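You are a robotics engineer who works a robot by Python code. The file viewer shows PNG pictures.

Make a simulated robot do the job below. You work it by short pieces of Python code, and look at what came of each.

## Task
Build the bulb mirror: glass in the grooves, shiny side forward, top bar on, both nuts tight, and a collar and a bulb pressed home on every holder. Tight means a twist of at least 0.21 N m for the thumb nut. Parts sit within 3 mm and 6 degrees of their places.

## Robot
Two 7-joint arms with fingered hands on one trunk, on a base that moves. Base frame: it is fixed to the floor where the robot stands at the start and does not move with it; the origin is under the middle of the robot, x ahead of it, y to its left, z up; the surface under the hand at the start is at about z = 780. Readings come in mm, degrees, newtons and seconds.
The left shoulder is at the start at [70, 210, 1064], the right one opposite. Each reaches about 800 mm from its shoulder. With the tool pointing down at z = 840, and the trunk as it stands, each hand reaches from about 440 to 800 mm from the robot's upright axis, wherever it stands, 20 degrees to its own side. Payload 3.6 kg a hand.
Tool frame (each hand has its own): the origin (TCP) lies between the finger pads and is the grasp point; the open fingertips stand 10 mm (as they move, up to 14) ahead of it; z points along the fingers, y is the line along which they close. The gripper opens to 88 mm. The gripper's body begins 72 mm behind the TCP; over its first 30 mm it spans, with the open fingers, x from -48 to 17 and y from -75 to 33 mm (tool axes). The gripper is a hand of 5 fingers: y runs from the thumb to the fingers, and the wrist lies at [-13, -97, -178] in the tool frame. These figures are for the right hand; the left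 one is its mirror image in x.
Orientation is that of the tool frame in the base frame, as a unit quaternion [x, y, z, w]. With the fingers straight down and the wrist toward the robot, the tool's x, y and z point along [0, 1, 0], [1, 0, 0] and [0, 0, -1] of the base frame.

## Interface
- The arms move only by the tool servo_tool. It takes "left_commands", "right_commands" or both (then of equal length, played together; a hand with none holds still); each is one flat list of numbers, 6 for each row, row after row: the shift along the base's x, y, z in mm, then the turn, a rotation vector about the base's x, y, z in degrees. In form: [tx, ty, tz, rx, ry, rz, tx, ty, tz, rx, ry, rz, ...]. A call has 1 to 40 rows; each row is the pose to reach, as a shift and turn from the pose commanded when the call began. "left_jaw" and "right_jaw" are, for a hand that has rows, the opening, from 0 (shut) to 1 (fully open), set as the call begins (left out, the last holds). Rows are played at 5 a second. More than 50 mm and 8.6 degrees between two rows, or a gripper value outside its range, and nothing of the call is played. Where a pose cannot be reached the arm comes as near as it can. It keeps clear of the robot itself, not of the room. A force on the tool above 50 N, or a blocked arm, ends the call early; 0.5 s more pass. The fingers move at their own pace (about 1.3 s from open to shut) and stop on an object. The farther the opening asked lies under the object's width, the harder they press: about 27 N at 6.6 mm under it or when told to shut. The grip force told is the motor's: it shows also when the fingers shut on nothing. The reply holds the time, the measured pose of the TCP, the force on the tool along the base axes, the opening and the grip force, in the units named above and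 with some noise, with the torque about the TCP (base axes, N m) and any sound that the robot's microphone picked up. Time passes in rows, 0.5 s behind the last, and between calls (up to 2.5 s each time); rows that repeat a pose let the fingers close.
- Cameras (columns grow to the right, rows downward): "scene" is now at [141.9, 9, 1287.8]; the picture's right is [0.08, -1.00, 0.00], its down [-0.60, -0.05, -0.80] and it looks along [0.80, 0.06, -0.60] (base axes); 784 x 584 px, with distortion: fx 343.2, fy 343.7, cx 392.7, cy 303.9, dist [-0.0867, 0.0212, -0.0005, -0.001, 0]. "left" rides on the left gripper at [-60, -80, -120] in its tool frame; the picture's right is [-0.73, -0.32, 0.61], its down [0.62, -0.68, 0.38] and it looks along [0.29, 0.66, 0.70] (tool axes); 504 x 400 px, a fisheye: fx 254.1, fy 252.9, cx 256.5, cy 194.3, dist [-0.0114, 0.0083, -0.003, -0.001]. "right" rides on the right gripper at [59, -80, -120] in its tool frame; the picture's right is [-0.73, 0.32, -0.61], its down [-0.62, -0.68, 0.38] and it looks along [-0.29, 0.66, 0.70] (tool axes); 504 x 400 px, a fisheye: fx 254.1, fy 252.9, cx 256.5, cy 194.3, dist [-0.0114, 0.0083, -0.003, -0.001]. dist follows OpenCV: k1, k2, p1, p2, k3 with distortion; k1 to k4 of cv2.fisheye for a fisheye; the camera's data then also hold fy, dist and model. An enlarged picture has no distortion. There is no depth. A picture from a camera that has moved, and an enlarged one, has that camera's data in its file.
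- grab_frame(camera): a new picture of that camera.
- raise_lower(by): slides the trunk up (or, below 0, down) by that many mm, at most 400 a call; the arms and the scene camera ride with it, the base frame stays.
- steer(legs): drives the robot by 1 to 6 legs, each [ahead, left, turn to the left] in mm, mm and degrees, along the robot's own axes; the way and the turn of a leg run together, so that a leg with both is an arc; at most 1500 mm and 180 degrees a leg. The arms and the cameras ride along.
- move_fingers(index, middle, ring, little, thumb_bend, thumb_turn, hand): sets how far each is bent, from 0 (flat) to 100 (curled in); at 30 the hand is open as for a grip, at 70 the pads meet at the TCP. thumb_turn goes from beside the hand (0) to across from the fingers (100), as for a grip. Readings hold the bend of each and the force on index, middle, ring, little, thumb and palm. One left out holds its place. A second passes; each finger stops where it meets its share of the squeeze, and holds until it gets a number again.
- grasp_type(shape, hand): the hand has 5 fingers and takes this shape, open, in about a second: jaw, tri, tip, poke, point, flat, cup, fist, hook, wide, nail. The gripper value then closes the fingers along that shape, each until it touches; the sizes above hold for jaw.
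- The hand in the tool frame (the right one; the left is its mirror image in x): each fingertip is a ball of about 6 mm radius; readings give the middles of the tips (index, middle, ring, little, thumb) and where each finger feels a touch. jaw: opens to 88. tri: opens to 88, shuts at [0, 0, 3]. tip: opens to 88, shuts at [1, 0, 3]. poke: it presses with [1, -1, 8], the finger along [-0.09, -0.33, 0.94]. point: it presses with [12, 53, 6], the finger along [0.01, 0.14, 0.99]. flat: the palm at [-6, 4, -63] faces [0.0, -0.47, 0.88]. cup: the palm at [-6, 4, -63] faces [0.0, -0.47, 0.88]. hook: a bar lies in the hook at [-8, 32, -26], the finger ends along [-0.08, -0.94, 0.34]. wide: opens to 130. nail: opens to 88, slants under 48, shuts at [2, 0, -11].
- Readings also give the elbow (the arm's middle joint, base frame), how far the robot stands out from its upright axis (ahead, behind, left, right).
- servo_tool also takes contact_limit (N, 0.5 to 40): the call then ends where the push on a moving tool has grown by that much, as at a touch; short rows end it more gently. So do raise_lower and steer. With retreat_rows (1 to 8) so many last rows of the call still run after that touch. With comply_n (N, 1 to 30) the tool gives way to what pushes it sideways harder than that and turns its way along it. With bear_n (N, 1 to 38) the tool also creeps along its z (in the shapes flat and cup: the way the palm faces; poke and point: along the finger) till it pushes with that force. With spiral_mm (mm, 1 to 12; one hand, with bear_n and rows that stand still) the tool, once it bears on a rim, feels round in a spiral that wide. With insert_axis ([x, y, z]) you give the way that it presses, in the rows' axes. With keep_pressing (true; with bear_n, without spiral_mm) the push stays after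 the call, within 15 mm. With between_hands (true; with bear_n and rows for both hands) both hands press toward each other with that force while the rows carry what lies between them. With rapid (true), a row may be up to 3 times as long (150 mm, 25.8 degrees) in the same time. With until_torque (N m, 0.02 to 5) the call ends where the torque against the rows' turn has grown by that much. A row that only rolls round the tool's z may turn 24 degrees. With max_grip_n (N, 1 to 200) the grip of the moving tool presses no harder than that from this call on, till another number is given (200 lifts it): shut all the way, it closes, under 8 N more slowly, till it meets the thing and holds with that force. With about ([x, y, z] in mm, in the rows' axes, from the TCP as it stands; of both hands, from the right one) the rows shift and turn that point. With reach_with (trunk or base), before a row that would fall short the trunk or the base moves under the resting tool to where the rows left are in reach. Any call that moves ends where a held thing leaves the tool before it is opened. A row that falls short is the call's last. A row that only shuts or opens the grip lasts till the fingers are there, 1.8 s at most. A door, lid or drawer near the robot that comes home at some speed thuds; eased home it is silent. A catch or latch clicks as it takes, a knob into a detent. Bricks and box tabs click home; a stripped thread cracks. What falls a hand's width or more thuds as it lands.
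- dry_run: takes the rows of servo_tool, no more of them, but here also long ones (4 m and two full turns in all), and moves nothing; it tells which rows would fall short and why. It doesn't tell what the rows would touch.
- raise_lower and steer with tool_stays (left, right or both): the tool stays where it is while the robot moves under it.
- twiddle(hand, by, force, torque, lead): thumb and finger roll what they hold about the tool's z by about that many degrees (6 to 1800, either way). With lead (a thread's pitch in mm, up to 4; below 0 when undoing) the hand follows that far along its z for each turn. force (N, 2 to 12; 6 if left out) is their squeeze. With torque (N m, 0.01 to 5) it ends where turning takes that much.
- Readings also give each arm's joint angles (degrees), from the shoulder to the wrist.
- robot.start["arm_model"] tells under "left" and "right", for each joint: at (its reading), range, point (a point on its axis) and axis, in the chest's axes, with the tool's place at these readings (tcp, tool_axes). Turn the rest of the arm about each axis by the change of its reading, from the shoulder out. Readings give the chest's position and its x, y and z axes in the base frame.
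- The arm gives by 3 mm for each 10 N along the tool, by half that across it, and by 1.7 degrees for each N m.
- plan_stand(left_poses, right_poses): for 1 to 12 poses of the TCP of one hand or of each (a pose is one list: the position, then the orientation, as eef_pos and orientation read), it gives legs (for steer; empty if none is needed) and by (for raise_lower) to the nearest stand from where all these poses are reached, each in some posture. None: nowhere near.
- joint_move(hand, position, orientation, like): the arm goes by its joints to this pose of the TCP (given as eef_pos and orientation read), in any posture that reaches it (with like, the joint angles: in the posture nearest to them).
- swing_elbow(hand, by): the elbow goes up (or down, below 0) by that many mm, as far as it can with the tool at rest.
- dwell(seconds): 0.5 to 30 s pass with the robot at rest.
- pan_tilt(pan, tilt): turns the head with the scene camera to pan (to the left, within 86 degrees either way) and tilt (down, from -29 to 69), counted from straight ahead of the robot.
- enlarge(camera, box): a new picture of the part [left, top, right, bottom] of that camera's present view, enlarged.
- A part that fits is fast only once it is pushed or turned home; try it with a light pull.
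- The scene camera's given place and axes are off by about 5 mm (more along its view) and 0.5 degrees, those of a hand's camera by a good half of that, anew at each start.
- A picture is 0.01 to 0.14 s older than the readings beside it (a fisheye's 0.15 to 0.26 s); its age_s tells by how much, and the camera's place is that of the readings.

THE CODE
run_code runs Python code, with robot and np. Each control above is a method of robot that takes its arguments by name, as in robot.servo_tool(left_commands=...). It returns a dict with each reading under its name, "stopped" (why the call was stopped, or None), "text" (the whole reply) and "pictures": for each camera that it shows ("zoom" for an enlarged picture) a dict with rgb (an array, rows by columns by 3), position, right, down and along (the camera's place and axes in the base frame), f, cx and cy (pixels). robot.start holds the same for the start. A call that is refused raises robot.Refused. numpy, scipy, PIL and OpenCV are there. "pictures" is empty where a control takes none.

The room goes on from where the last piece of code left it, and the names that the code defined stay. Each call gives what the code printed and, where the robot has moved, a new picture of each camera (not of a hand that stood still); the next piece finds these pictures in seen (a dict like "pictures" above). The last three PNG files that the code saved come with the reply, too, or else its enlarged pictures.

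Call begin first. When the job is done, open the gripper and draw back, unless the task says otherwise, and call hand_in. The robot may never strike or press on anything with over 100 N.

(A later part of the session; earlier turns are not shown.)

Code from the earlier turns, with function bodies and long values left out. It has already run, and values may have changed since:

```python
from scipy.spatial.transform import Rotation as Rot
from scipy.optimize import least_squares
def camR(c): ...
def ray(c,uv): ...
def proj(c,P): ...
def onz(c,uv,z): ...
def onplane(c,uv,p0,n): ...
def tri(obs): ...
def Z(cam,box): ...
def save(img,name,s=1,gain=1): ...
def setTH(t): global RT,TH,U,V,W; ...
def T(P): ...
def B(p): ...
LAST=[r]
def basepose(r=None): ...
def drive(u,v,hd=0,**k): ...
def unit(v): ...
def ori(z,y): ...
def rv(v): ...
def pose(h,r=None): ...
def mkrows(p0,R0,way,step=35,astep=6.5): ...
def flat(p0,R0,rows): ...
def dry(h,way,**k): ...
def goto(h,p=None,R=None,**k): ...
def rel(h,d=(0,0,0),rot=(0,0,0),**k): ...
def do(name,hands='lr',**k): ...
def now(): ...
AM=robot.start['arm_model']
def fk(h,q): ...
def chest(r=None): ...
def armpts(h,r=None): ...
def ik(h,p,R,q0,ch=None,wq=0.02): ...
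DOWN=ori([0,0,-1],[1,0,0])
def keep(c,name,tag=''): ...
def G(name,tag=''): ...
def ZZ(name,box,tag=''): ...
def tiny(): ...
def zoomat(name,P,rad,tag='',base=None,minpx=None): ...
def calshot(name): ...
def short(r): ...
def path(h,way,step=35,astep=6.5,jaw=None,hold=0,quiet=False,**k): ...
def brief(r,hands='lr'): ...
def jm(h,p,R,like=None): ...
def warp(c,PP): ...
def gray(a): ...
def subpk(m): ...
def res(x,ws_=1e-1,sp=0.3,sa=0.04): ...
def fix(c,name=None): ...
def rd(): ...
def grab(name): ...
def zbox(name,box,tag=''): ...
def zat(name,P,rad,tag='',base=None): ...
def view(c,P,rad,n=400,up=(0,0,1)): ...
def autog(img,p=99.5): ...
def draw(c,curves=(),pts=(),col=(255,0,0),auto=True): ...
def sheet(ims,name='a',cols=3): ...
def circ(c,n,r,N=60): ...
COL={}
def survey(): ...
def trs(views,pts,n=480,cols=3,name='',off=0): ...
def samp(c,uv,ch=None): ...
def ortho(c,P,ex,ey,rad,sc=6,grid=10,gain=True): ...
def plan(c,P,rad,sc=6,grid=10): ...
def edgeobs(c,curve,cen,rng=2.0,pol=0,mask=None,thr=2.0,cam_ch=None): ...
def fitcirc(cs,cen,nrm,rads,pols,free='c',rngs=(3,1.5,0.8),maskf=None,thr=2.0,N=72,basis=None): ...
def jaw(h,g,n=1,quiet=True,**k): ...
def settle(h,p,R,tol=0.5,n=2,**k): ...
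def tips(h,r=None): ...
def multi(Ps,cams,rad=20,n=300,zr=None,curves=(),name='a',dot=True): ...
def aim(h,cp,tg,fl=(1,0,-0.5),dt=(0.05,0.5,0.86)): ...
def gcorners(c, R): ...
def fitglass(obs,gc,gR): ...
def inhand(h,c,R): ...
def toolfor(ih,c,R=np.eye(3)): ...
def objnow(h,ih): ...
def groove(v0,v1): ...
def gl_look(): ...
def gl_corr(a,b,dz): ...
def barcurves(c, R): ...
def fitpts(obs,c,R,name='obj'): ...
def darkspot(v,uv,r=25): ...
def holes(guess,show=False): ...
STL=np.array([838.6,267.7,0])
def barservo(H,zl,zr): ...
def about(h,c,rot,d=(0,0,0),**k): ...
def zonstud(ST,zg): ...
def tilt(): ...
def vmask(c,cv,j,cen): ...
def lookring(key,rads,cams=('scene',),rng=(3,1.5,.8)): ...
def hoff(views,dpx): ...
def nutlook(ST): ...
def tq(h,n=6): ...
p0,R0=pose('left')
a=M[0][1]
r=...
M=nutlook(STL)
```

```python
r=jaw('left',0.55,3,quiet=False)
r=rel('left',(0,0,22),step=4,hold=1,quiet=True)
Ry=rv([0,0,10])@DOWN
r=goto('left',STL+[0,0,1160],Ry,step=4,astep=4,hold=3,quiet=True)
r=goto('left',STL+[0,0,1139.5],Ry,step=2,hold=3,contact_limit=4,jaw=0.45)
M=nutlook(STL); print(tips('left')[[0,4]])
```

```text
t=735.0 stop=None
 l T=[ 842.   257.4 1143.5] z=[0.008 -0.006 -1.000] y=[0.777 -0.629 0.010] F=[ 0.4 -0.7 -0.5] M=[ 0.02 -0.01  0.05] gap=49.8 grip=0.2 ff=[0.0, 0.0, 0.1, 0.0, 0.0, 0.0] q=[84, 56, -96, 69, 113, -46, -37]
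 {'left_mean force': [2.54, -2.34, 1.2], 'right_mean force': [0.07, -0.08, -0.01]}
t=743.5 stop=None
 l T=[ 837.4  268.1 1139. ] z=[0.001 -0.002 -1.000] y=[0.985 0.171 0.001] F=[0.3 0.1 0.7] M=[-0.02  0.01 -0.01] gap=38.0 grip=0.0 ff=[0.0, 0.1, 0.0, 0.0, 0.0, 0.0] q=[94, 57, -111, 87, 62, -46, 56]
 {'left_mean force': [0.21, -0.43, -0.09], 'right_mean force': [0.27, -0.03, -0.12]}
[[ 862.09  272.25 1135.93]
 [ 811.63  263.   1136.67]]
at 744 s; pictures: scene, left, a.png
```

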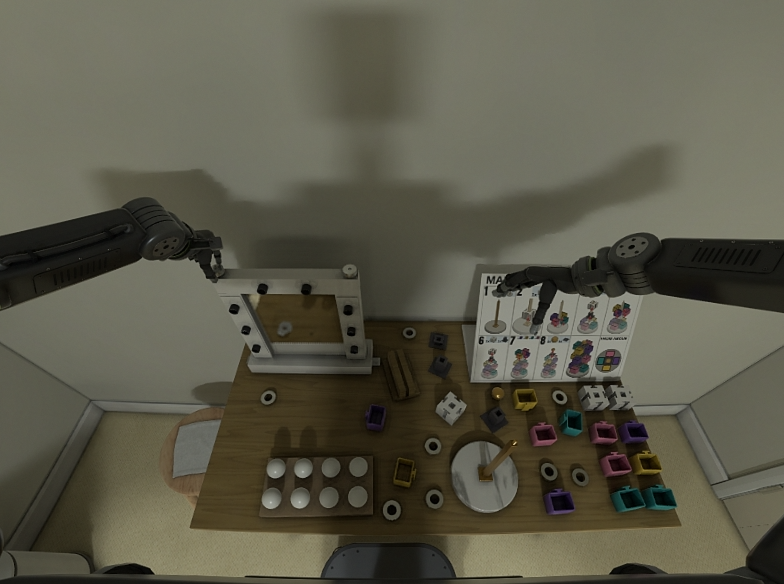

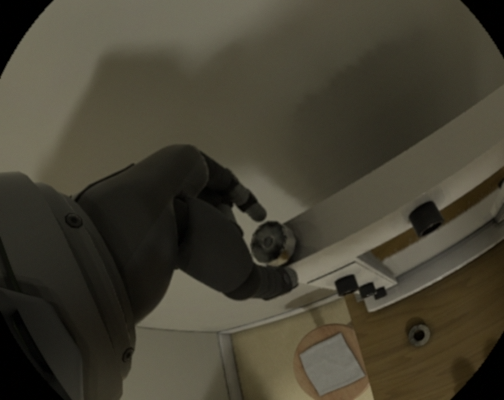

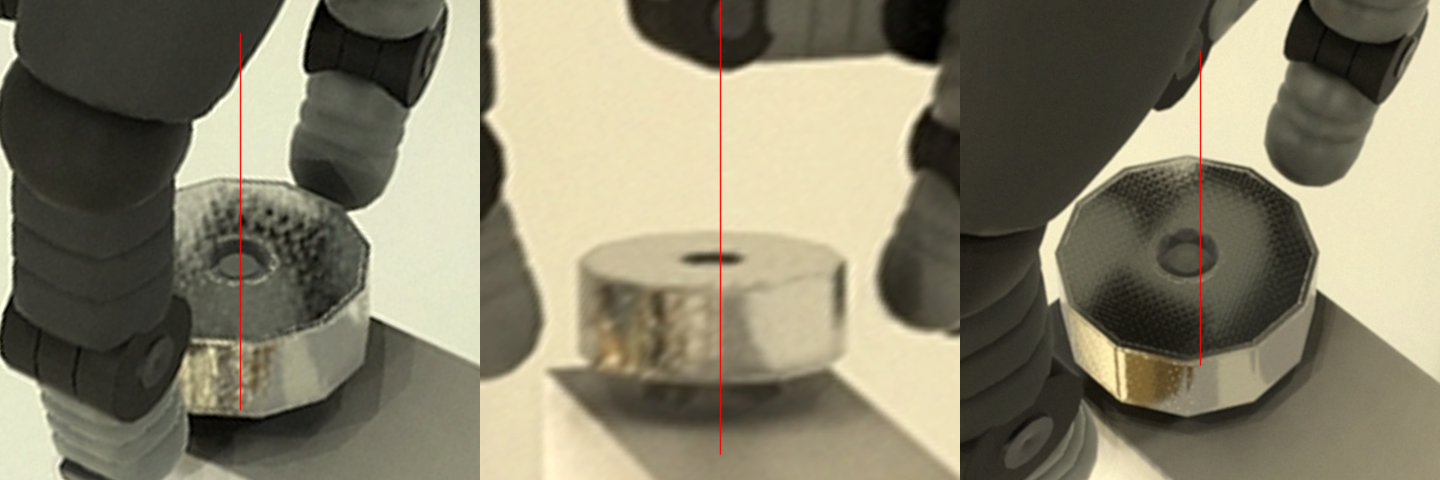

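```python
p,R=pose('left'); c=onz(M[0][2],(1187%480,254),1141); off=R.T@(c-p); print('nut in tool',off)
d=R@(off*[1,1,0]+[0,0.4,0])
if np.linalg.norm(d)>0.7: r=rel('left',d*0.8,step=0.5,hold=2)
r=jaw('left',0.0,5,quiet=False)
def nut_off():
    p,R=pose('left'); P=p+R@[0,0,-1.8]; c=zat('left',P,30)
    cen,_,_,e=fitcirc([c],P,(0,0,1),[3.3],[0],'',rngs=(2.5,1.2,.7),basis=[[1,0,0],[0,1,0]]); return R.T@(cen-p)
for i in range(16):
    F=T(LAST[0]['left_mean force']); R=pose('left')[1]; fx=F@R[:,0]; fy=F@R[:,1]
    d=-R[:,0]*np.clip(fx*0.15,-0.6,0.6)+R[:,1]*np.clip(fy*0.15,-0.6,0.6)
    r=rel('left',d,(0,0,-3),astep=1,hold=2,quiet=True)
    t_=tq('left',3); print(i,t_,R.T@T(LAST[0]['left_mean force']),pose('left')[0],LAST[0]['left_finger forces'],r['stopped'])
    if t_[2]>0.295 or r['stopped'] or np.linalg.norm(LAST[0]['left_mean force'])>6: break
print(tq('left',6)); brief(LAST[0],'l')
M=nutlook(STL)
```

```text
nut in tool [ 0.38  0.07 -2.  ]
t=746.1 stop=None
 l T=[ 837.3  267.9 1138.7] z=[0.001 -0.002 -1.000] y=[0.985 0.171 0.001] F=[-0.3 -0.1  0.3] M=[-0.   -0.01  0.01] gap=18.8 grip=27.0 ff=[24.8, 0.1, 0.0, 0.1, 25.6, 0.0] q=[94, 57, -111, 87, 62, -46, 56]
 {'left_mean force': [-0.09, -0.47, -0.01], 'left_touch': [[-0.1, 14.0, 3.3], None, None, None, [0.0, -14.4, 2.0]], 'right_mean force': [0.03, -0.1, -0.04]}
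0 [-0.   -0.04 -0.05] [-1.33  0.75  2.11] [ 837.15  268.18 1139.3 ] [26.0, 0.0, 0.0, 0.0, 24.9, 0.0] None
1 [ 0.02 -0.03  0.06] [-0.01  1.51  0.85] [ 837.09  267.67 1139.1 ] [25.7, 0.0, 0.1, 0.0, 24.5, 0.0] None
2 [-0.01 -0.03  0.08] [-0.72  0.73  0.66] [ 837.12  268.08 1139.1 ] [25.2, 0.0, 0.1, 0.1, 24.2, 0.0] None
3 [ 0.01 -0.03  0.19] [ 0.71  1.14 -0.14] [ 836.96  267.61 1139.  ] [25.4, 0.0, 0.1, 0.0, 24.0, 0.1] None
4 [ 0.02 -0.02  0.25] [ 0.34  0.65 -0.13] [ 837.09  267.99 1139.1 ] [25.0, 0.0, 0.1, 0.0, 24.4, 0.0] None
5 [ 0.01 -0.03  0.25] [ 0.24 -0.22 -0.27] [ 837.92  266.98 1139.3 ] [23.6, 0.0, 0.1, 0.0, 23.9, 0.0] None
6 [ 0.02 -0.01  0.26] [0.28 0.21 0.26] [ 837.92  266.98 1139.3 ] [24.1, 0.1, 0.0, 0.1, 23.8, 0.1] None
7 [ 0.03 -0.02  0.25] [ 2.77  0.2  -0.29] [ 837.98  267.17 1139.3 ] [24.7, 0.0, 0.0, 0.0, 24.4, 0.0] None
8 [ 0.   -0.02  0.29] [ 1.93 -2.71 -0.01] [ 838.11  266.92 1139.4 ] [23.9, 0.0, 0.1, 0.1, 26.2, 0.0] None
9 [-0.01 -0.02  0.28] [ 1.62 -1.13 -0.01] [ 837.67  266.54 1139.3 ] [25.2, 0.0, 0.0, 0.0, 25.8, 0.1] None
10 [ 0.01 -0.02  0.26] [ 2.34 -0.69  0.12] [ 837.73  266.73 1139.4 ] [25.0, 0.0, 0.1, 0.0, 25.4, 0.1] None
11 [ 0.02 -0.02  0.28] [ 2.02 -1.57 -0.03] [ 837.89  266.89 1139.2 ] [25.4, 0.0, 0.1, 0.0, 26.1, 0.1] None
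12 [ 0.01 -0.    0.29] [ 2.8  -0.41 -0.39] [ 837.55  265.84 1139.5 ] [25.6, 0.0, 0.0, 0.0, 26.0, 0.1] None
13 [-0.03 -0.01  0.09] [-4.42 -2.48  0.28] [ 835.72  262.12 1139.5 ] [23.2, 0.0, 0.0, 0.0, 25.1, 0.0] None
14 [-0.02 -0.01  0.01] [-3.75  0.05  1.77] [ 835.65  263.2  1140.5 ] [25.4, 0.0, 0.1, 0.0, 24.0, 0.1] None
15 [-0.04 -0.01  0.01] [-2.62  1.59  1.74] [ 835.33  263.51 1140.5 ] [25.7, 0.1, 0.0, 0.0, 23.1, 0.1] None
[-0.02 -0.03  0.01]
t=795.5 stop=None
 l T=[ 835.3  263.5 1140.5] z=[0.001 -0.004 -1.000] y=[0.785 -0.619 0.003] F=[ 0.5 -3.9 -1.7] M=[-0.06 -0.02  0.01] gap=17.6 grip=26.5 ff=[25.8, 0.0, 0.0, 0.0, 23.2, 0.0] q=[84, 57, -97, 70, 113, -45, -36]
 {'left_mean force': [0.79, -3.32, -1.65], 'left_touch': [[-0.6, 11.7, 2.8], None, None, None, [-0.1, -12.8, 2.4]], 'right_mean force': [-0.2, -0.11, 0.13]}
at 796 s; pictures: scene, left, a.png
```

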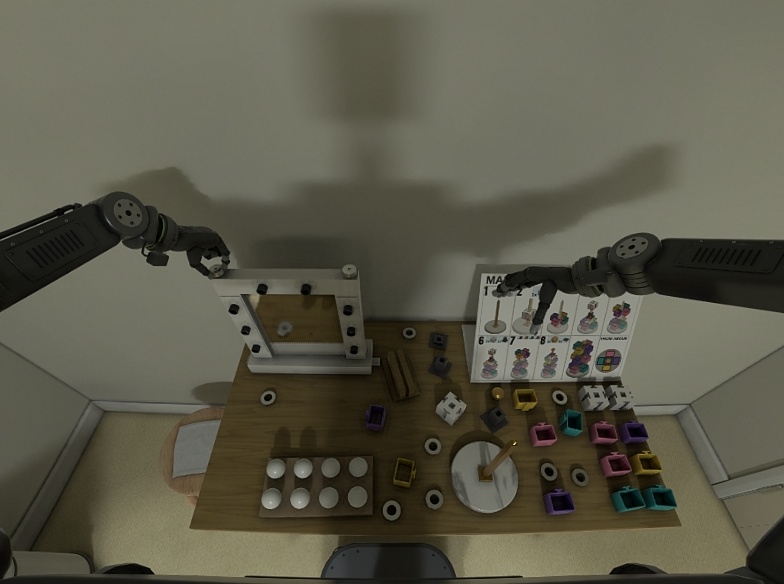

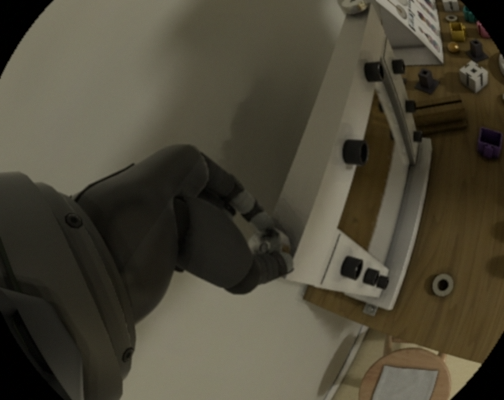

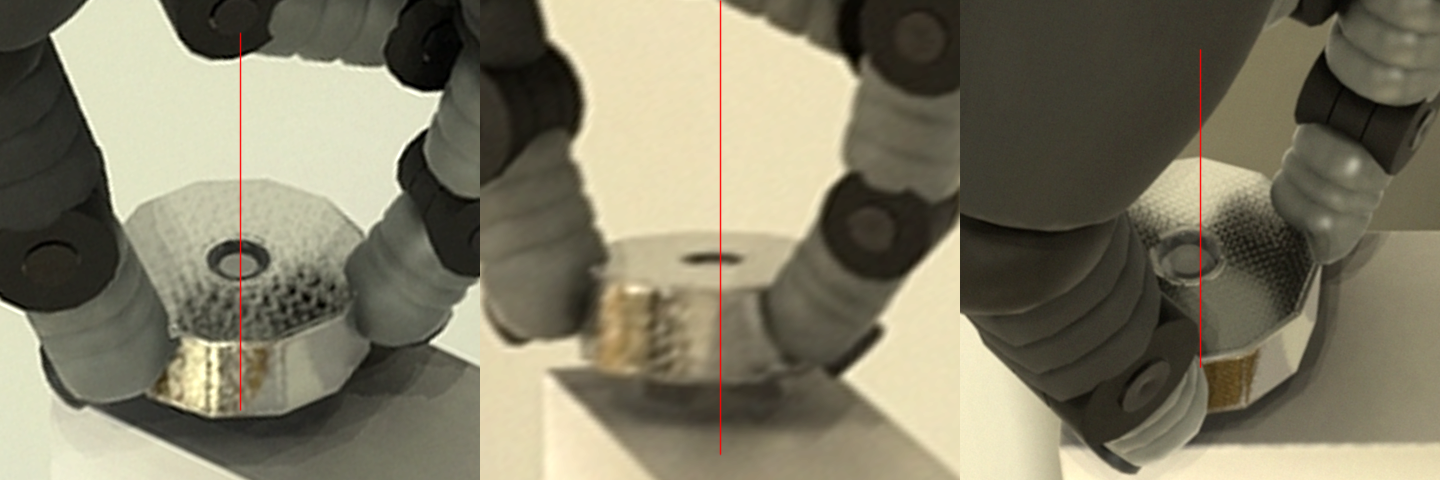

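```python
r=jaw('left',0.55,3,quiet=True)
r=rel('left',(0,0,45),step=6,quiet=True)
r=goto('left',(680,250,1200),rv([0,0,-40])@DOWN,step=20)
def INS(phi,h='left'):
    s=-1 if h=='left' else 1; a=np.radians(phi); return ori([1,0,0],[0,s*np.sin(a),-np.cos(a)])
def PK(psi): return rv([0,0,-psi])@DOWN
def ikall(h,p,R,ch,n=25,seed=0):
    rg=np.array(AM[h]['range']); rs=np.random.RandomState(seed); out=[]
    c,Rc=ch; pl=Rc.T@(np.array(p)-c); Rl=Rc.T@R; mid=np.array([45,45,-30,80,0,0,0.]); w=np.array([1/110,1/70,1/130,1/60,1/164,1/81,1/172])
    for i in range(n):
        q0=rs.uniform([0,10,-90,40,-150,-70,-150],[90,70,60,120,150,70,150])
        def f(q):
            a,b,_,_=fk(h,q); return np.r_[a-pl,np.degrees(Rot.from_matrix(b@Rl.T).as_rotvec())*3,((q-mid)*w)**2*2]
        s=least_squares(f,q0,bounds=(rg[:,0],rg[:,1]),max_nfev=40)
        if np.linalg.norm(s.fun[:6])<1 and not any(np.abs(s.x-o[1]).max()<15 for o in out): out.append((s.cost,s.x,fk(h,s.x)[2][3]@Rc.T+c))
    return sorted(out,key=lambda o:o[0])
for nm,p,R,ch in [('L2',(810,257,881),INS(60),(200,130,1250)),('R2',(810,7,881),INS(60),(200,0,1250)),('T',(810,177,1104),INS(60),(200,60,1400)),('c1',(723,231,791),PK(60),(200,130,1250)),('bulb',(490,200,835),PK(70),(200,130,1300)),('bulb',(490,25,835),PK(70),(200,0,1300)),('c8',(930,-139,791),PK(50),(230,-200,1150))]:
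    print(nm)
    for o in ikall('left',p,R,(np.array(ch,float),np.eye(3)),10)[:3]: print('  ',round(o[0],2),np.round(o[1]),'elbow',np.round(o[2]))
```

```text
t=803.0 stop=None
 l T=[ 680.   250.3 1198.9] z=[-0.001 0.002 -1.000] y=[0.764 -0.645 -0.002] F=[-0.8 -0.8  0.8] M=[0.   0.   0.01] gap=49.8 grip=0.0 ff=[0.1, 0.1, 0.1, 0.0, 0.0, 0.1] q=[92, 86, -97, 114, 98, -49, -16]
L2
   0.01 [ 31.  37. -62.  86. -28.  -9. -37.] elbow [ 415.  505. 1036.]
   0.7 [  12.   19.  -23.   86. -123.   21.   28.] elbow [355. 426. 968.]
   2.42 [ 32.  38. -63.  86. 149.  10. 146.] elbow [ 416.  506. 1038.]
R2
   0.05 [ 35.  22. -67.  81. -27. -20. -42.] elbow [ 447.  298. 1016.]
   1.73 [  12.   -1.  -22.   81. -148.   23.   35.] elbow [360. 191. 957.]
   2.39 [ 33.  21. -65.  81. 156.  20. 133.] elbow [ 441.  295. 1010.]
T
   0.05 [ 41.  44. -69.  98.  -8. -19. -48.] elbow [ 435.  461. 1227.]
   1.18 [  13.   18.  -20.   99. -139.   33.   46.] elbow [ 360.  354. 1119.]
   3.03 [ 47.  45. -77.  98. 163.  20. 146.] elbow [ 447.  466. 1245.]
c1
   0.26 [ 39.  32. -61.  77.  68. -45. -31.] elbow [ 451.  479. 1046.]
   0.64 [ 26.  21. -34.  77.  54. -59. -41.] elbow [417. 434. 998.]
   1.24 [  84.   24. -140.   77.    2.    5.   90.] elbow [ 553.  446. 1198.]
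bulb
   0.52 [ 25.  50. -79. 119.  33. -40.   3.] elbow [ 367.  554. 1104.]
   1.09 [-10.  31. -34. 119.  38. -60. -33.] elbow [ 246.  485. 1030.]
   3.29 [  -4.   38.  -43.  119. -142.   55.  155.] elbow [ 273.  511. 1045.]
bulb
   0.52 [ 28.  42. -82. 117.  28. -44.  10.] elbow [ 388.  393. 1084.]
   1.09 [ -7.  25. -39. 117.  31. -62. -28.] elbow [ 257.  322. 1014.]
   3.53 [  49.   41. -106.  117. -161.   37. -147.] elbow [ 452.  388. 1130.]
c8
at 803 s; pictures: scene, left
```

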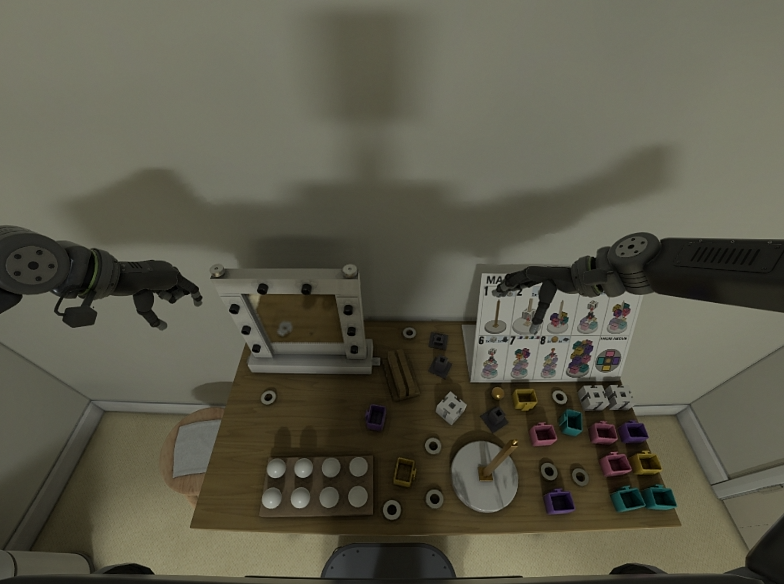

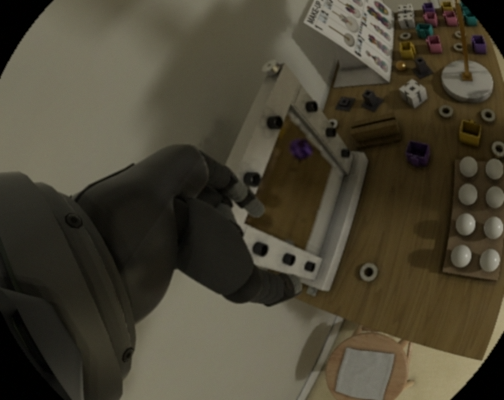

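```python
r=path('right',[((660,-420,1200),ori([0,0,-1],[1,0.3,0])),((560,-560,1200),DOWN)],step=25)
c,Rc=chest()
qp=np.array([-20,25,0,55,0,-25,0.]); p,R,pts,_=fk('right',qp); print(Rc@p+c,pts@Rc.T+c)
qm=np.array([-20,45,0,115,40,-60,0.]); p2,R2,pts2,_=fk('right',qm); print(Rc@p2+c,pts2@Rc.T+c)
def jpath(h,q1,n=9):
    c,Rc=chest(); q0=np.array(LAST[0][h+'_joint angles'])
    for t in np.linspace(0,1,n):
        p,R,pts,_=fk(h,q0+(np.array(q1)-q0)*t); print('  tcp',np.round(Rc@p+c),'wrist',np.round(Rc@pts[5]+c),'elbow',np.round(Rc@pts[3]+c))
def jq(h,q):
    c,Rc=chest(); p,R,_,_=fk(h,q); return jm(h,Rc@p+c,Rc@R,q)
qm=np.array([-30,65,0,90,40,-50,0.]); jpath('right',qm)
```

```text
t=806.9 stop=None
 r T=[ 559.3 -562.2 1201.1] z=[-0.003 -0.002 -1.000] y=[1.000 0.006 -0.003] F=[ 0.8  0.3 -0.3] M=[0.   0.   0.01] gap=87.9 grip=0.0 ff=[0.0, 0.0, 0.0, 0.1, 0.0, 0.1] q=[17, 131, -58, 125, 120, -7, -10]
[ 384.1  -571.58  704.24] [[ 291.18 -226.52 1405.19]
 [ 291.44 -294.42 1405.11]
 [ 263.08 -333.34 1326.68]
 [ 224.26 -423.98 1133.67]
 [ 256.49 -456.4  1047.39]
 [ 373.9  -503.72  895.11]
 [ 385.1  -523.72  845.16]]
[ 591.83 -413.81  970.34] [[ 291.18 -226.52 1405.19]
 [ 291.44 -294.42 1405.11]
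 [ 269.45 -359.51 1343.88]
 [ 245.48 -511.26 1190.98]
 [ 339.52 -501.67 1166.55]
 [ 528.15 -441.71 1160.88]
 [ 553.49 -435.07 1112.56]]
  tcp [ 558. -563. 1201.] wrist [ 461. -576. 1379.] elbow [ 254. -543. 1583.]
  tcp [ 577. -549. 1167.] wrist [ 495. -571. 1351.] elbow [ 282. -565. 1551.]
  tcp [ 593. -541. 1133.] wrist [ 523. -566. 1321.] elbow [ 303. -582. 1514.]
  tcp [ 606. -540. 1098.] wrist [ 543. -561. 1290.] elbow [ 317. -594. 1473.]
  tcp [ 613. -546. 1064.] wrist [ 555. -559. 1258.] elbow [ 321. -600. 1430.]
  tcp [ 612. -562. 1030.] wrist [ 557. -562. 1225.] elbow [ 316. -601. 1387.]
  tcp [ 598. -587.  995.] wrist [ 550. -570. 1191.] elbow [ 303. -597. 1346.]
  tcp [ 565. -621.  960.] wrist [ 531. -582. 1157.] elbow [ 281. -587. 1309.]
  tcp [ 510. -659.  929.] wrist [ 499. -598. 1122.] elbow [ 253. -572. 1278.]
at 807 s; pictures: scene, right
```

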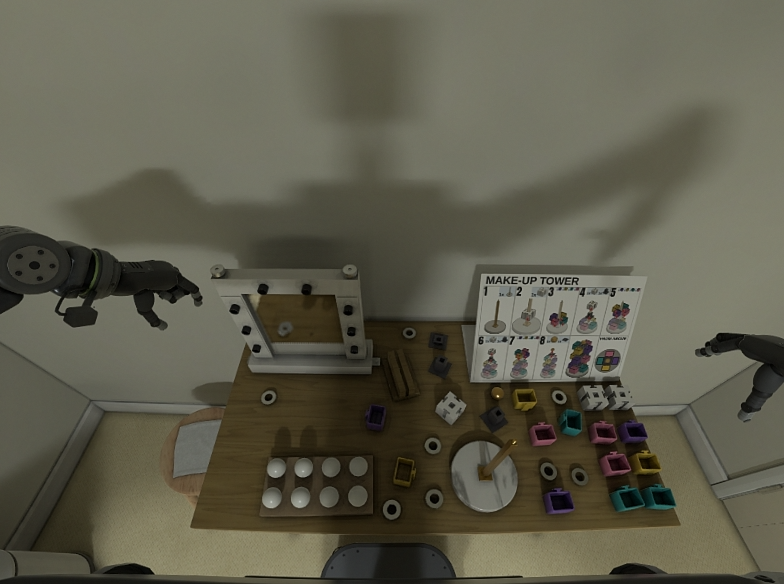

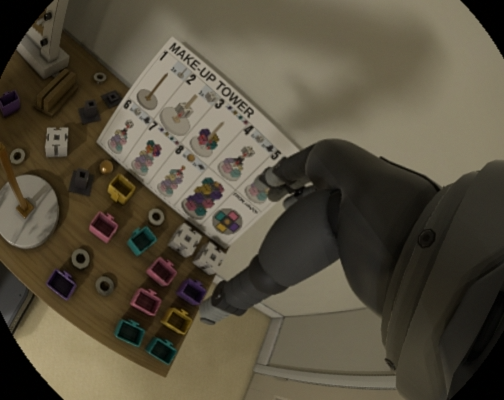

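```python
r=drive(20,-80)
qm=np.array([-35,70,0,85,30,-45,0.]); qp=np.array([-35,25,0,58,0,-25,0.])
jpath('right',qm,4)
r=jq('right',qm)
jpath('right',qp,4)
r=jq('right',qp); print(r['stands out'])
r=drive(200,130); print(pose('right')[0],armpts('right')[0][[3,5]])
```

```text
base [ 12.47 -78.53   0.  ] None
  tcp [ 351. -558. 1200.] wrist [ 255. -571. 1378.] elbow [  48. -539. 1583.]
  tcp [ 397. -561. 1111.] wrist [ 330. -570. 1302.] elbow [ 110. -584. 1495.]
  tcp [ 400. -618. 1021.] wrist [ 344. -584. 1213.] elbow [ 110. -597. 1388.]
  tcp [ 285. -733.  948.] wrist [ 275. -629. 1121.] elbow [  50. -578. 1302.]
t=812.4 stop=None
 r T=[ 284.6 -731.5  949.7] z=[-0.383 -0.647 -0.659] y=[0.861 0.009 -0.509] F=[ 0.7  0.4 -0.6] M=[-0.02 -0.   -0.03] gap=87.9 grip=0.0 ff=[0.0, 0.0, 0.0, 0.0, 0.0, 0.1] q=[-35, 70, 0, 85, 30, -45, 1]
  tcp [ 284. -734.  949.] wrist [ 274. -630. 1122.] elbow [  50. -580. 1304.]
  tcp [ 202. -721.  863.] wrist [ 201. -623. 1040.] elbow [   9. -543. 1246.]
  tcp [ 109. -665.  778.] wrist [ 123. -579.  961.] elbow [ -26. -489. 1197.]
  tcp [  17. -562.  706.] wrist [  46. -496.  895.] elbow [ -50. -421. 1161.]
t=814.9 stop=None
 r T=[  16.5 -561.6  707.8] z=[-0.572 -0.428 -0.700] y=[0.782 -0.027 -0.623] F=[-0.1 -0.4  0.7] M=[-0.01  0.03  0.  ] gap=87.9 grip=0.1 ff=[0.0, 0.0, 0.0, 0.0, 0.1, 0.0] q=[-36, 25, 0, 59, 0, -25, 0]
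[508.0, 267.0, 578.0, 517.0]
base [207.66 133.43   0.  ] None
[ 206.73 -349.35  707.8 ] [[ 136.99 -206.47 1162.27]
 [ 235.68 -281.91  897.28]]
at 817 s; pictures: scene, right, left
```

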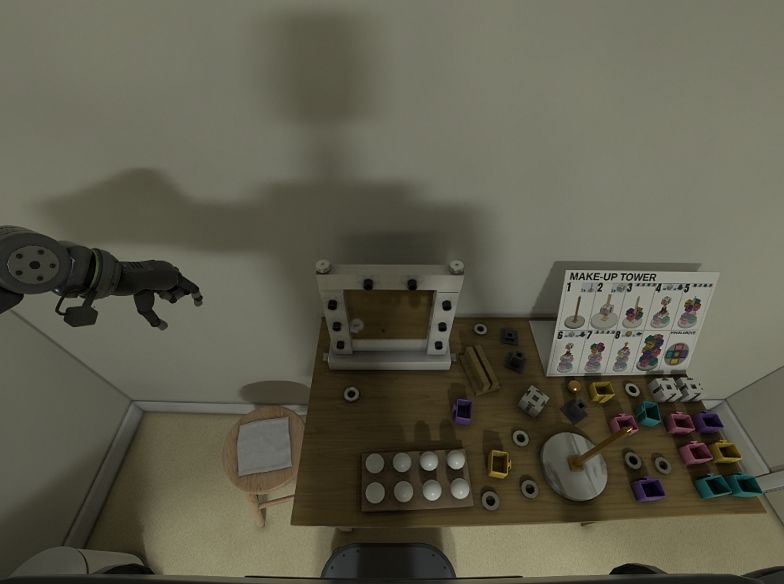

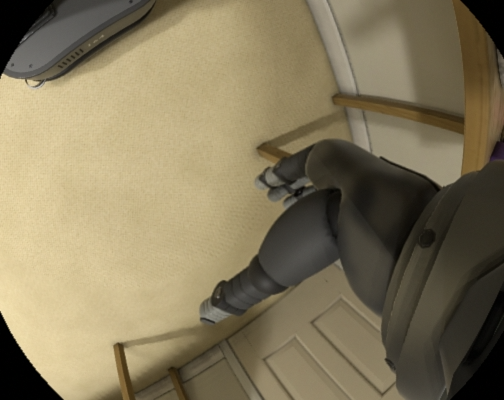

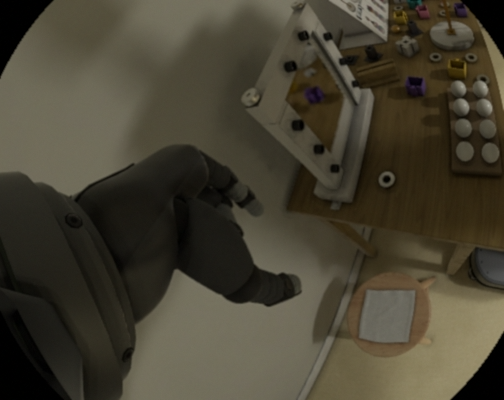

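```python
cr=grab('right'); print('side furniture legs',onz(cr,(118,345),0),onz(cr,(172,369),0),'table leg',onz(cr,(262,148),0))
HOL={'L0':(806,257.6,1041),'L1':(806,257.6,961),'L2':(806,257.6,881),'R0':(806,7.6,1041),'R1':(806,7.6,961),'R2':(806,7.6,881),'TL':(807,177,1104),'TR':(807,87,1104)}
HOL={k:np.array(v,float) for k,v in HOL.items()}
HI={k:[] for k in HOL}
def holshots():
    now(); b=grab('scene')
    for k,p in HOL.items(): HI[k].append(zat('scene',p,30,'h'+k,b))
holshots()
r=do('raise_lower',hands='l',by=-330); r=robot.pan_tilt(pan=0,tilt=35); holshots()
print(chest()[0])
sheet([draw(view(HI[k][1],HOL[k],22,260),[circ(HOL[k],U,10),circ(HOL[k],U,7),circ(HOL[k]+[16,0,0],U,10)]) for k in HOL],'a',4)
```

```text
side furniture legs [ -609.44 -1059.58     0.  ] [ -613.9  -1501.26     0.  ] table leg [ 506.34 -682.42    0.  ]
t=822.5 stop=None
 l T=[664.9 465.2 870.2] z=[0.002 0.001 -1.000] y=[0.762 -0.647 0.001] F=[0.1 0.6 0. ] M=[0.   0.   0.04] gap=49.8 grip=0.1 ff=[0.0, 0.1, 0.1, 0.1, 0.0, 0.0] q=[93, 86, -98, 113, 98, -49, -16]
[ 207.21  134.63 1075.4 ]
at 824 s; pictures: scene, right, left, a.png
```

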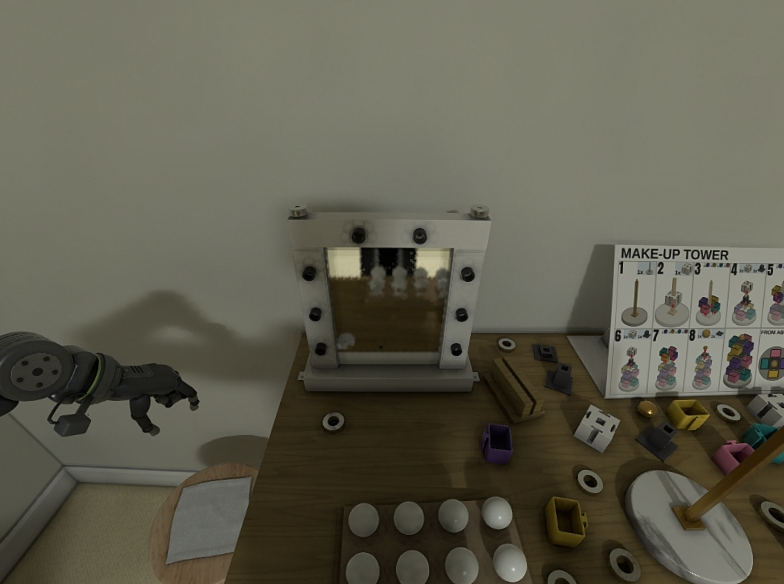

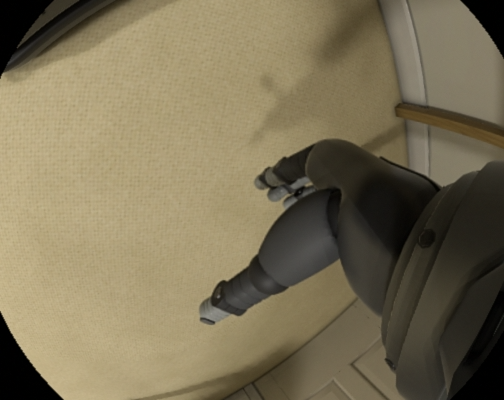

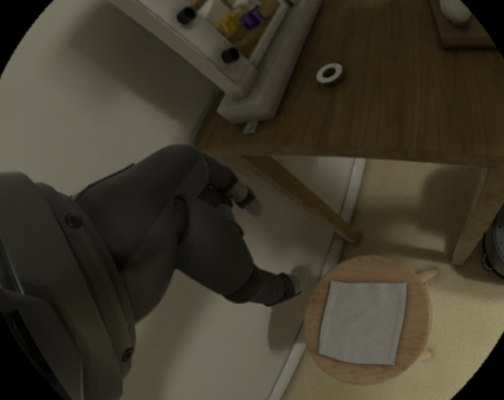

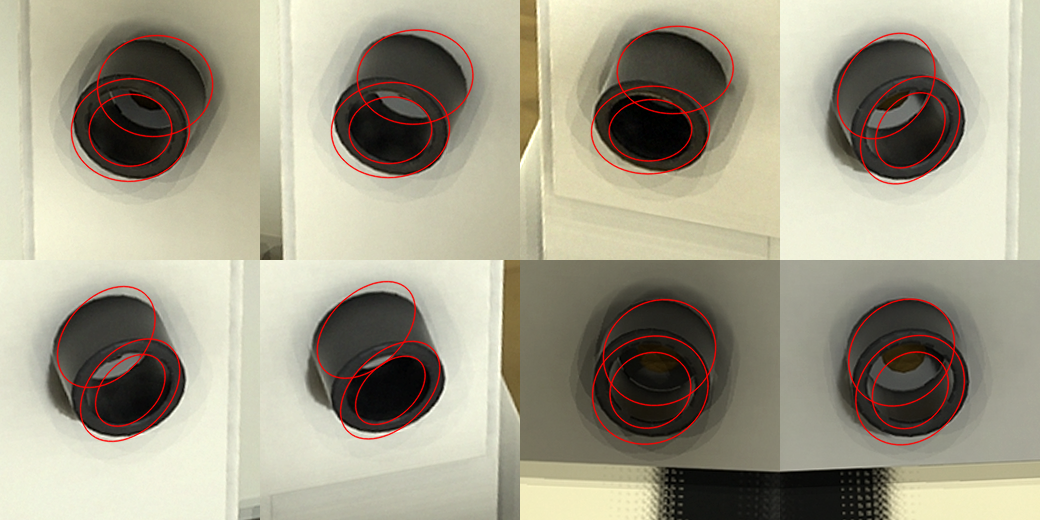

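```python
EU=np.array([1.,0,0]);EV=np.array([0,1.,0]);EW=np.array([0,0,1.])
def fitmodel(cs,fn,x0,sig,rngs=(3,1.5,.8),thr=2.0):
    "fn(x,c) -> list of (curve, centre, polarity, mask); sig: prior widths"
    x=np.array(x0,float); x0=x.copy(); sig=np.array(sig,float)
    for rng in rngs:
        ob=[[edgeobs(c,cv,cen,rng,pl,mk,thr) for cv,cen,pl,mk in fn(x,c)] for c in cs]
        def f(x):
            o=[(x-x0)/sig*0.3]
            for c,oo in zip(cs,ob):
                for (cv,_,_,_),(q,nn,ok,s) in zip(fn(x,c),oo): o.append((np.sum((proj(c,cv)-q)*nn,1)/s)[ok])
            return np.concatenate(o)
        s=least_squares(f,x,loss='cauchy',f_scale=max(0.2,rng/5),x_scale=np.minimum(sig,1)); x=s.x
    e=s.fun[len(x):]
    return x,(round(float(np.median(np.abs(e))),2) if len(e) else None,int((np.abs(e)<.3).sum()),len(e))
def holfn(x,c):
    cen=x[:3]; r_,L=x[3],x[4]; d=unit((cen-c['position'])*[0,1,1])
    a=circ(cen+[0.5,0,0],EU,r_,72); b=circ(cen+[L,0,0],EU,r_,72)
    return [(a,cen,1,(a-cen)@d>1),(b,cen+[L,0,0],1,(b-cen)@d<-1)]
ims=[]
for k in HOL:
    x,e=fitmodel(HI[k],holfn,np.r_[HOL[k],10,15],[5,5,5,1,3]); print(k,x,e); HOL[k]=x[:3].copy()
    ims.append(draw(view(HI[k][1],HOL[k],22,260),[m[0][m[3]] for m in holfn(x,HI[k][1])][:0]+[circ(HOL[k],EU,7),circ(HOL[k]+[.5,0,0],EU,x[3]),circ(HOL[k]+[x[4],0,0],EU,x[3])]))
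sheet(ims,'a',4)
```

```text
L0 [ 807.68  258.2  1040.28    9.91   13.81] (0.08, 131, 136)
L1 [807.58 258.11 960.13   9.88  13.96] (0.05, 137, 138)
L2 [807.75 258.1  879.62   9.81  14.13] (0.06, 135, 138)
R0 [ 806.94    7.7  1040.64    9.88   14.01] (0.05, 133, 133)
R1 [807.42   7.48 959.99   9.9   14.03] (0.07, 135, 137)
R2 [807.74   7.41 879.54   9.84  14.13] (0.04, 137, 137)
TL [ 808.9   176.97 1104.21    9.92   13.73] (0.04, 132, 133)
TR [ 808.75   86.83 1104.37    9.97   13.53] (0.04, 135, 136)
at 824 s; pictures: a.png
```

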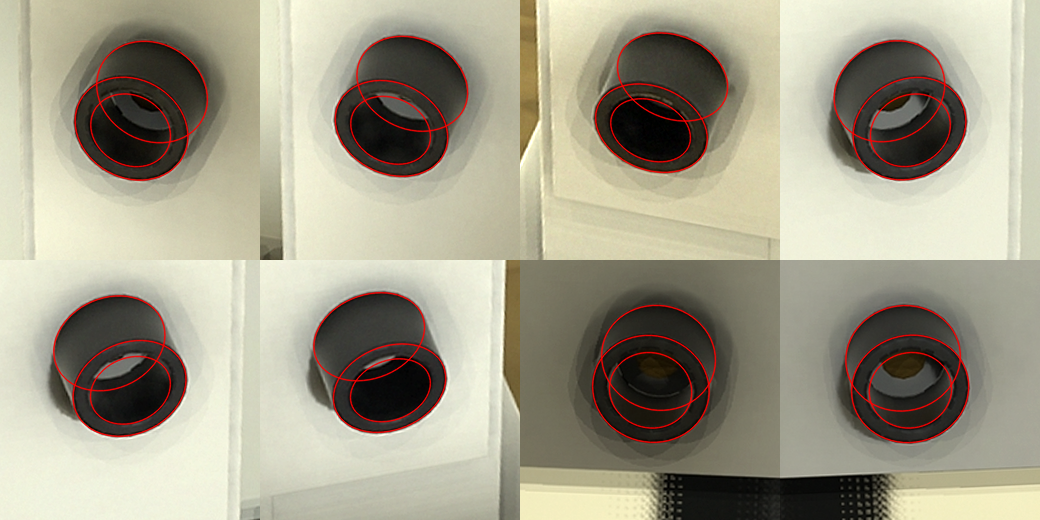

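```python
r=do('raise_lower',hands='l',by=175); r=robot.pan_tilt(pan=0,tilt=45)
q,e,pts=ik('left',(660,330,950),PK(60),np.array([39,32,-61,77,68,-45,-31.])); jpath('left',q,4)
r=jm('left',(660,330,950),PK(60),q)
LAST[0]=robot.grasp_type(shape='tri',hand='left')
def seen_mask(c,cv,h='left'):
    "False where the picture shows the dark hand next to the curve"
    return None
def over(key,psi,gap=0.6,dz=22):
    R=PK(psi); p=COL[key]+[0,0,dz]
    r=path('left',[(p+[0,0,60],R),(p,R)],jaw=gap,step=20,hold=2)
    return r
def ringfit(key,show=True):
    now(); c=zat('left',COL[key],40)
    cen,_,_,e=fitcirc([c],COL[key],EW,[19,10.45],[0,0],'',rngs=(3,1.5,.8),basis=[[1,0,0],[0,1,0]])
    print(key,'seen',cen,'vs',COL[key],e)
    if show: sheet([draw(view(c,cen,45,400),[circ(cen,EW,19),circ(cen,EW,10.45)],tips('left')[[0,1,4]])],'a')
    return cen
over('c1',60); cen=ringfit('c1')
```

```text
t=826.8 stop=None
 l T=[ 666.2  465.1 1044.5] z=[0.001 0.002 -1.000] y=[0.761 -0.649 -0.001] F=[ 0.3 -0.9  0. ] M=[-0.01  0.03  0.02] gap=49.8 grip=0.2 ff=[0.1, 0.0, 0.0, 0.0, 0.0, 0.1] q=[92, 86, -97, 113, 98, -50, -16]
  tcp [ 665.  464. 1045.] wrist [ 598.  535. 1223.] elbow [ 328.  646. 1246.]
  tcp [ 672.  420. 1016.] wrist [ 618.  490. 1199.] elbow [ 366.  636. 1227.]
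  tcp [670. 372. 983.] wrist [ 626.  449. 1165.] elbow [ 391.  622. 1188.]
  tcp [660. 330. 950.] wrist [ 622.  420. 1128.] elbow [ 394.  603. 1135.]
t=830.4 stop=None
 l T=[660.2 329.4 950.2] z=[-0.002 0.002 -1.000] y=[0.496 -0.868 -0.003] F=[-0.4  0.  -0.4] M=[ 0.02  0.02 -0.02] gap=49.8 grip=0.0 ff=[0.0, 0.0, 0.1, 0.1, 0.0, 0.1] q=[40, 62, -53, 114, 79, -55, -19]
t=834.0 stop=None
 l T=[720.9 232.5 810.9] z=[-0.000 0.002 -1.000] y=[0.502 -0.865 -0.002] F=[-0.3  0.2  0.3] M=[-0.03  0.02 -0.01] gap=52.9 grip=0.1 ff=[0.0, 0.0, 0.0, 0.1, 0.0, 0.0] q=[39, 35, -62, 84, 65, -46, -25]
 {'left_mean force': [0.6, 0.38, -0.59], 'right_mean force': [0.11, 0.0, 0.16]}
c1 seen [725.02 231.35 790.46] vs [723.17 231.15 790.46] (0.16, 135, 146)
at 835 s; pictures: scene, right, left, a.png
```

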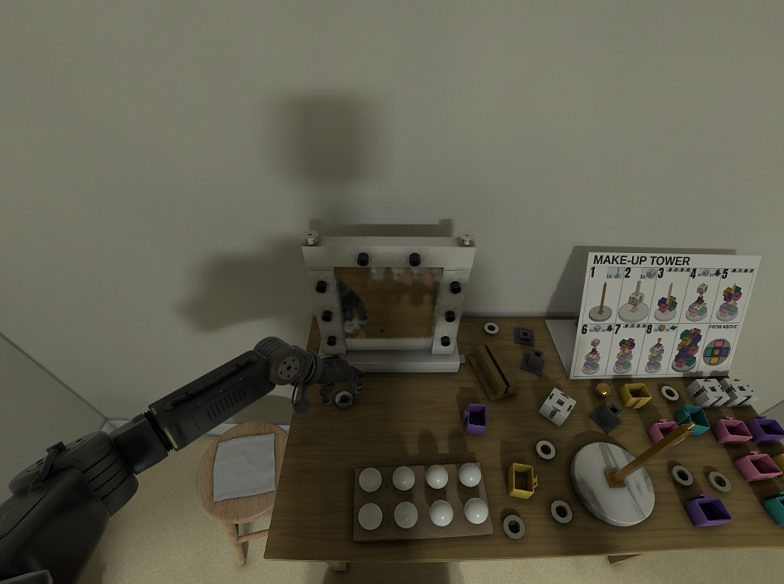

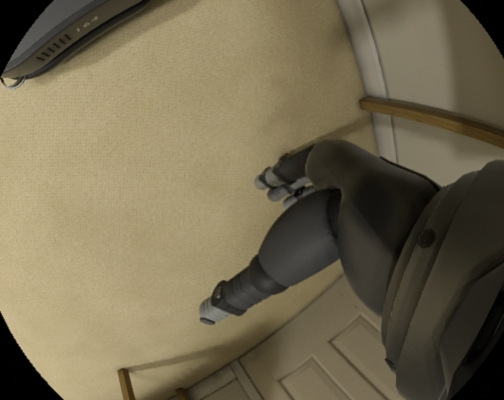

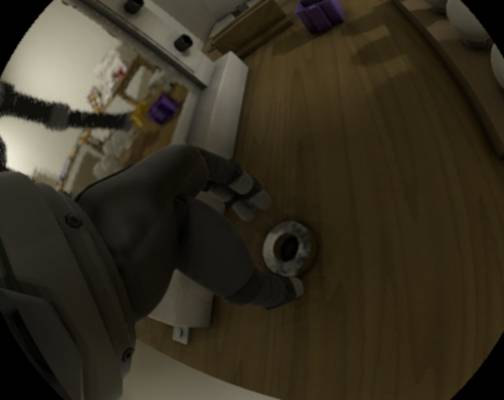

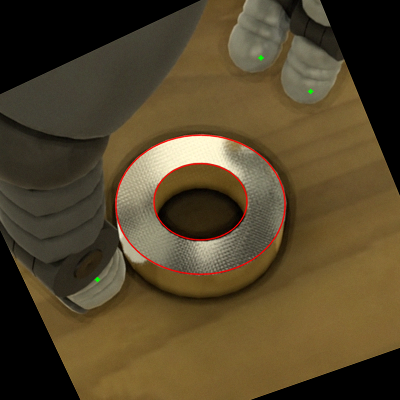

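```python
RO,RI=19.05,10.45
def ringfit(key,show=True):
    now(); c=zat('left',COL[key],45)
    def fn(x,c): return [(circ(x,EW,RO,72),x,0,None),(circ(x,EW,RI,48),x,0,None)]
    cen,e=fitmodel([c],fn,COL[key],[5,5,1.5],rngs=(4,2.5,1.2,.7))
    print(key,'seen',cen,'vs',COL[key],e)
    if show: sheet([draw(view(c,cen,35,300),[circ(cen,EW,RO),circ(cen,EW,RI)],tips('left')[[0,1,4]])],'a')
    return cen,e
def pickring(key,psi,grip=14):
    R=PK(psi)
    for it in range(2):
        cen,e=ringfit(key); p,_=pose('left')
        if e[1]<70: print('poor fit'); return False
        d=(cen-p)*[1,1,0]
        dz=(cen[2]+(12 if it==0 else 6))-p[2]
        r=path('left',[(p+d+[0,0,min(0,dz)],R)],step=2.5,hold=2,quiet=True,contact_limit=4)
        if r['stopped']: return False
    r=rel('left',(0,0,-9),step=0.7,hold=1,contact_limit=2.5,quiet=True)
    print('touch' if r['stopped'] else 'no touch',pose('left')[0])
    r=rel('left',(0,0,0.5),hold=1,quiet=True)
    r=jaw('left',0.0,5,quiet=False,max_grip_n=grip)
    r=rel('left',(0,0,35),step=4,hold=2)
    return r['left_finger_gap']>22
def ringpose(x0=None,show=True,cams=('left',)):
    "pose of the held collar's back face in the tool frame"
    p,R=pose('left'); cs=[zat(cam,p,42) for cam in cams]
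    def un(x): return p+R@x[:3],R@unit([x[3],x[4],1])
    def fn(x,c):
        ce,n=un(x); a=circ(ce,n,RO,90); b=circ(ce,n,RI,60)
        mk=lambda cv: (((cv-p)@R)@[0.75,-0.25,0]<7.5) if c['cam']=='left' else None
        return [(a,ce,0,mk(a)),(b,ce,0,mk(b))]
    x,e=fitmodel(cs,fn,[0,0,0,0,0] if x0 is None else x0,[3,3,2,.1,.1],rngs=(3,2,1.2,.6)); ce,n=un(x)
    print('ring in tool',x[:3],'tilt deg',np.degrees(x[3:]),e)
    if show: sheet([draw(view(c,ce,32,400),[circ(ce,n,RO),circ(ce,n,RI)]) for c in cs],'b')
    return x
if pickring('c1',60): XR=ringpose(cams=('left','scene'))
```

```text
c1 seen [723.84 231.73 792.01] vs [723.17 231.15 790.46] (0.04, 107, 113)
c1 seen [723.78 230.87 790.2 ] vs [723.17 231.15 790.46] (0.06, 105, 113)
t=841.3 stop=stopped in row 12 (left hand): the force on the tool changed by as much as was asked; the commanded pose now lies on the row's line, as far along as the tool got
 l T=[722.7 231.4 790.2] z=[0.001 -0.006 -1.000] y=[0.504 -0.864 0.005] F=[0.5 0.2 0.3] M=[-0.   -0.01  0.  ] gap=52.9 grip=0.0 ff=[0.0, 0.0, 0.1, 0.0, 0.0, 0.1] q=[38, 33, -62, 79, 67, -44, -28]
 {'stopped in row 12 (left hand)': "the force on the tool changed by as much as was asked; the commanded pose now lies on the row's line, as far along as the tool got"}
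touch [722.7  231.37 790.2 ]
t=843.8 stop=None
 l T=[722.7 231.3 790.3] z=[0.001 -0.006 -1.000] y=[0.504 -0.864 0.005] F=[-0.1 -0.7  0.5] M=[ 0.01 -0.   -0.02] gap=29.8 grip=13.8 ff=[7.4, 5.6, 0.1, 0.1, 13.6, 0.0] q=[38, 33, -62, 79, 67, -44, -28]
 {'left_mean force': [-0.06, 0.11, 0.13], 'left_touch': [[-7.9, 16.7, 2.7], [5.8, 16.5, 3.5], None, None, [-0.4, -18.9, 2.4]], 'right_mean force': [-0.09, 0.05, 0.06]}
t=846.2 stop=None
 l T=[723.8 231.4 825.1] z=[0.001 -0.006 -1.000] y=[0.504 -0.864 0.005] F=[-0.3 -0.4 -0.3] M=[ 0.02  0.   -0.01] gap=29.6 grip=14.3 ff=[7.3, 5.5, 0.1, 0.0, 13.5, 0.0] q=[40, 35, -61, 86, 66, -48, -24]
 {'left_mean force': [-0.06, -0.32, 0.2], 'left_touch': [[-7.8, 16.9, 2.8], [6.1, 15.8, 2.9], None, None, [-0.8, -18.6, 1.7]], 'right_mean force': [-0.55, -0.01, 0.33]}
ring in tool [-0.72 -0.29 -1.37] tilt deg [-3.85 -2.79] (0.09, 146, 161)
at 846 s; pictures: scene, left, a.png, b.png
```

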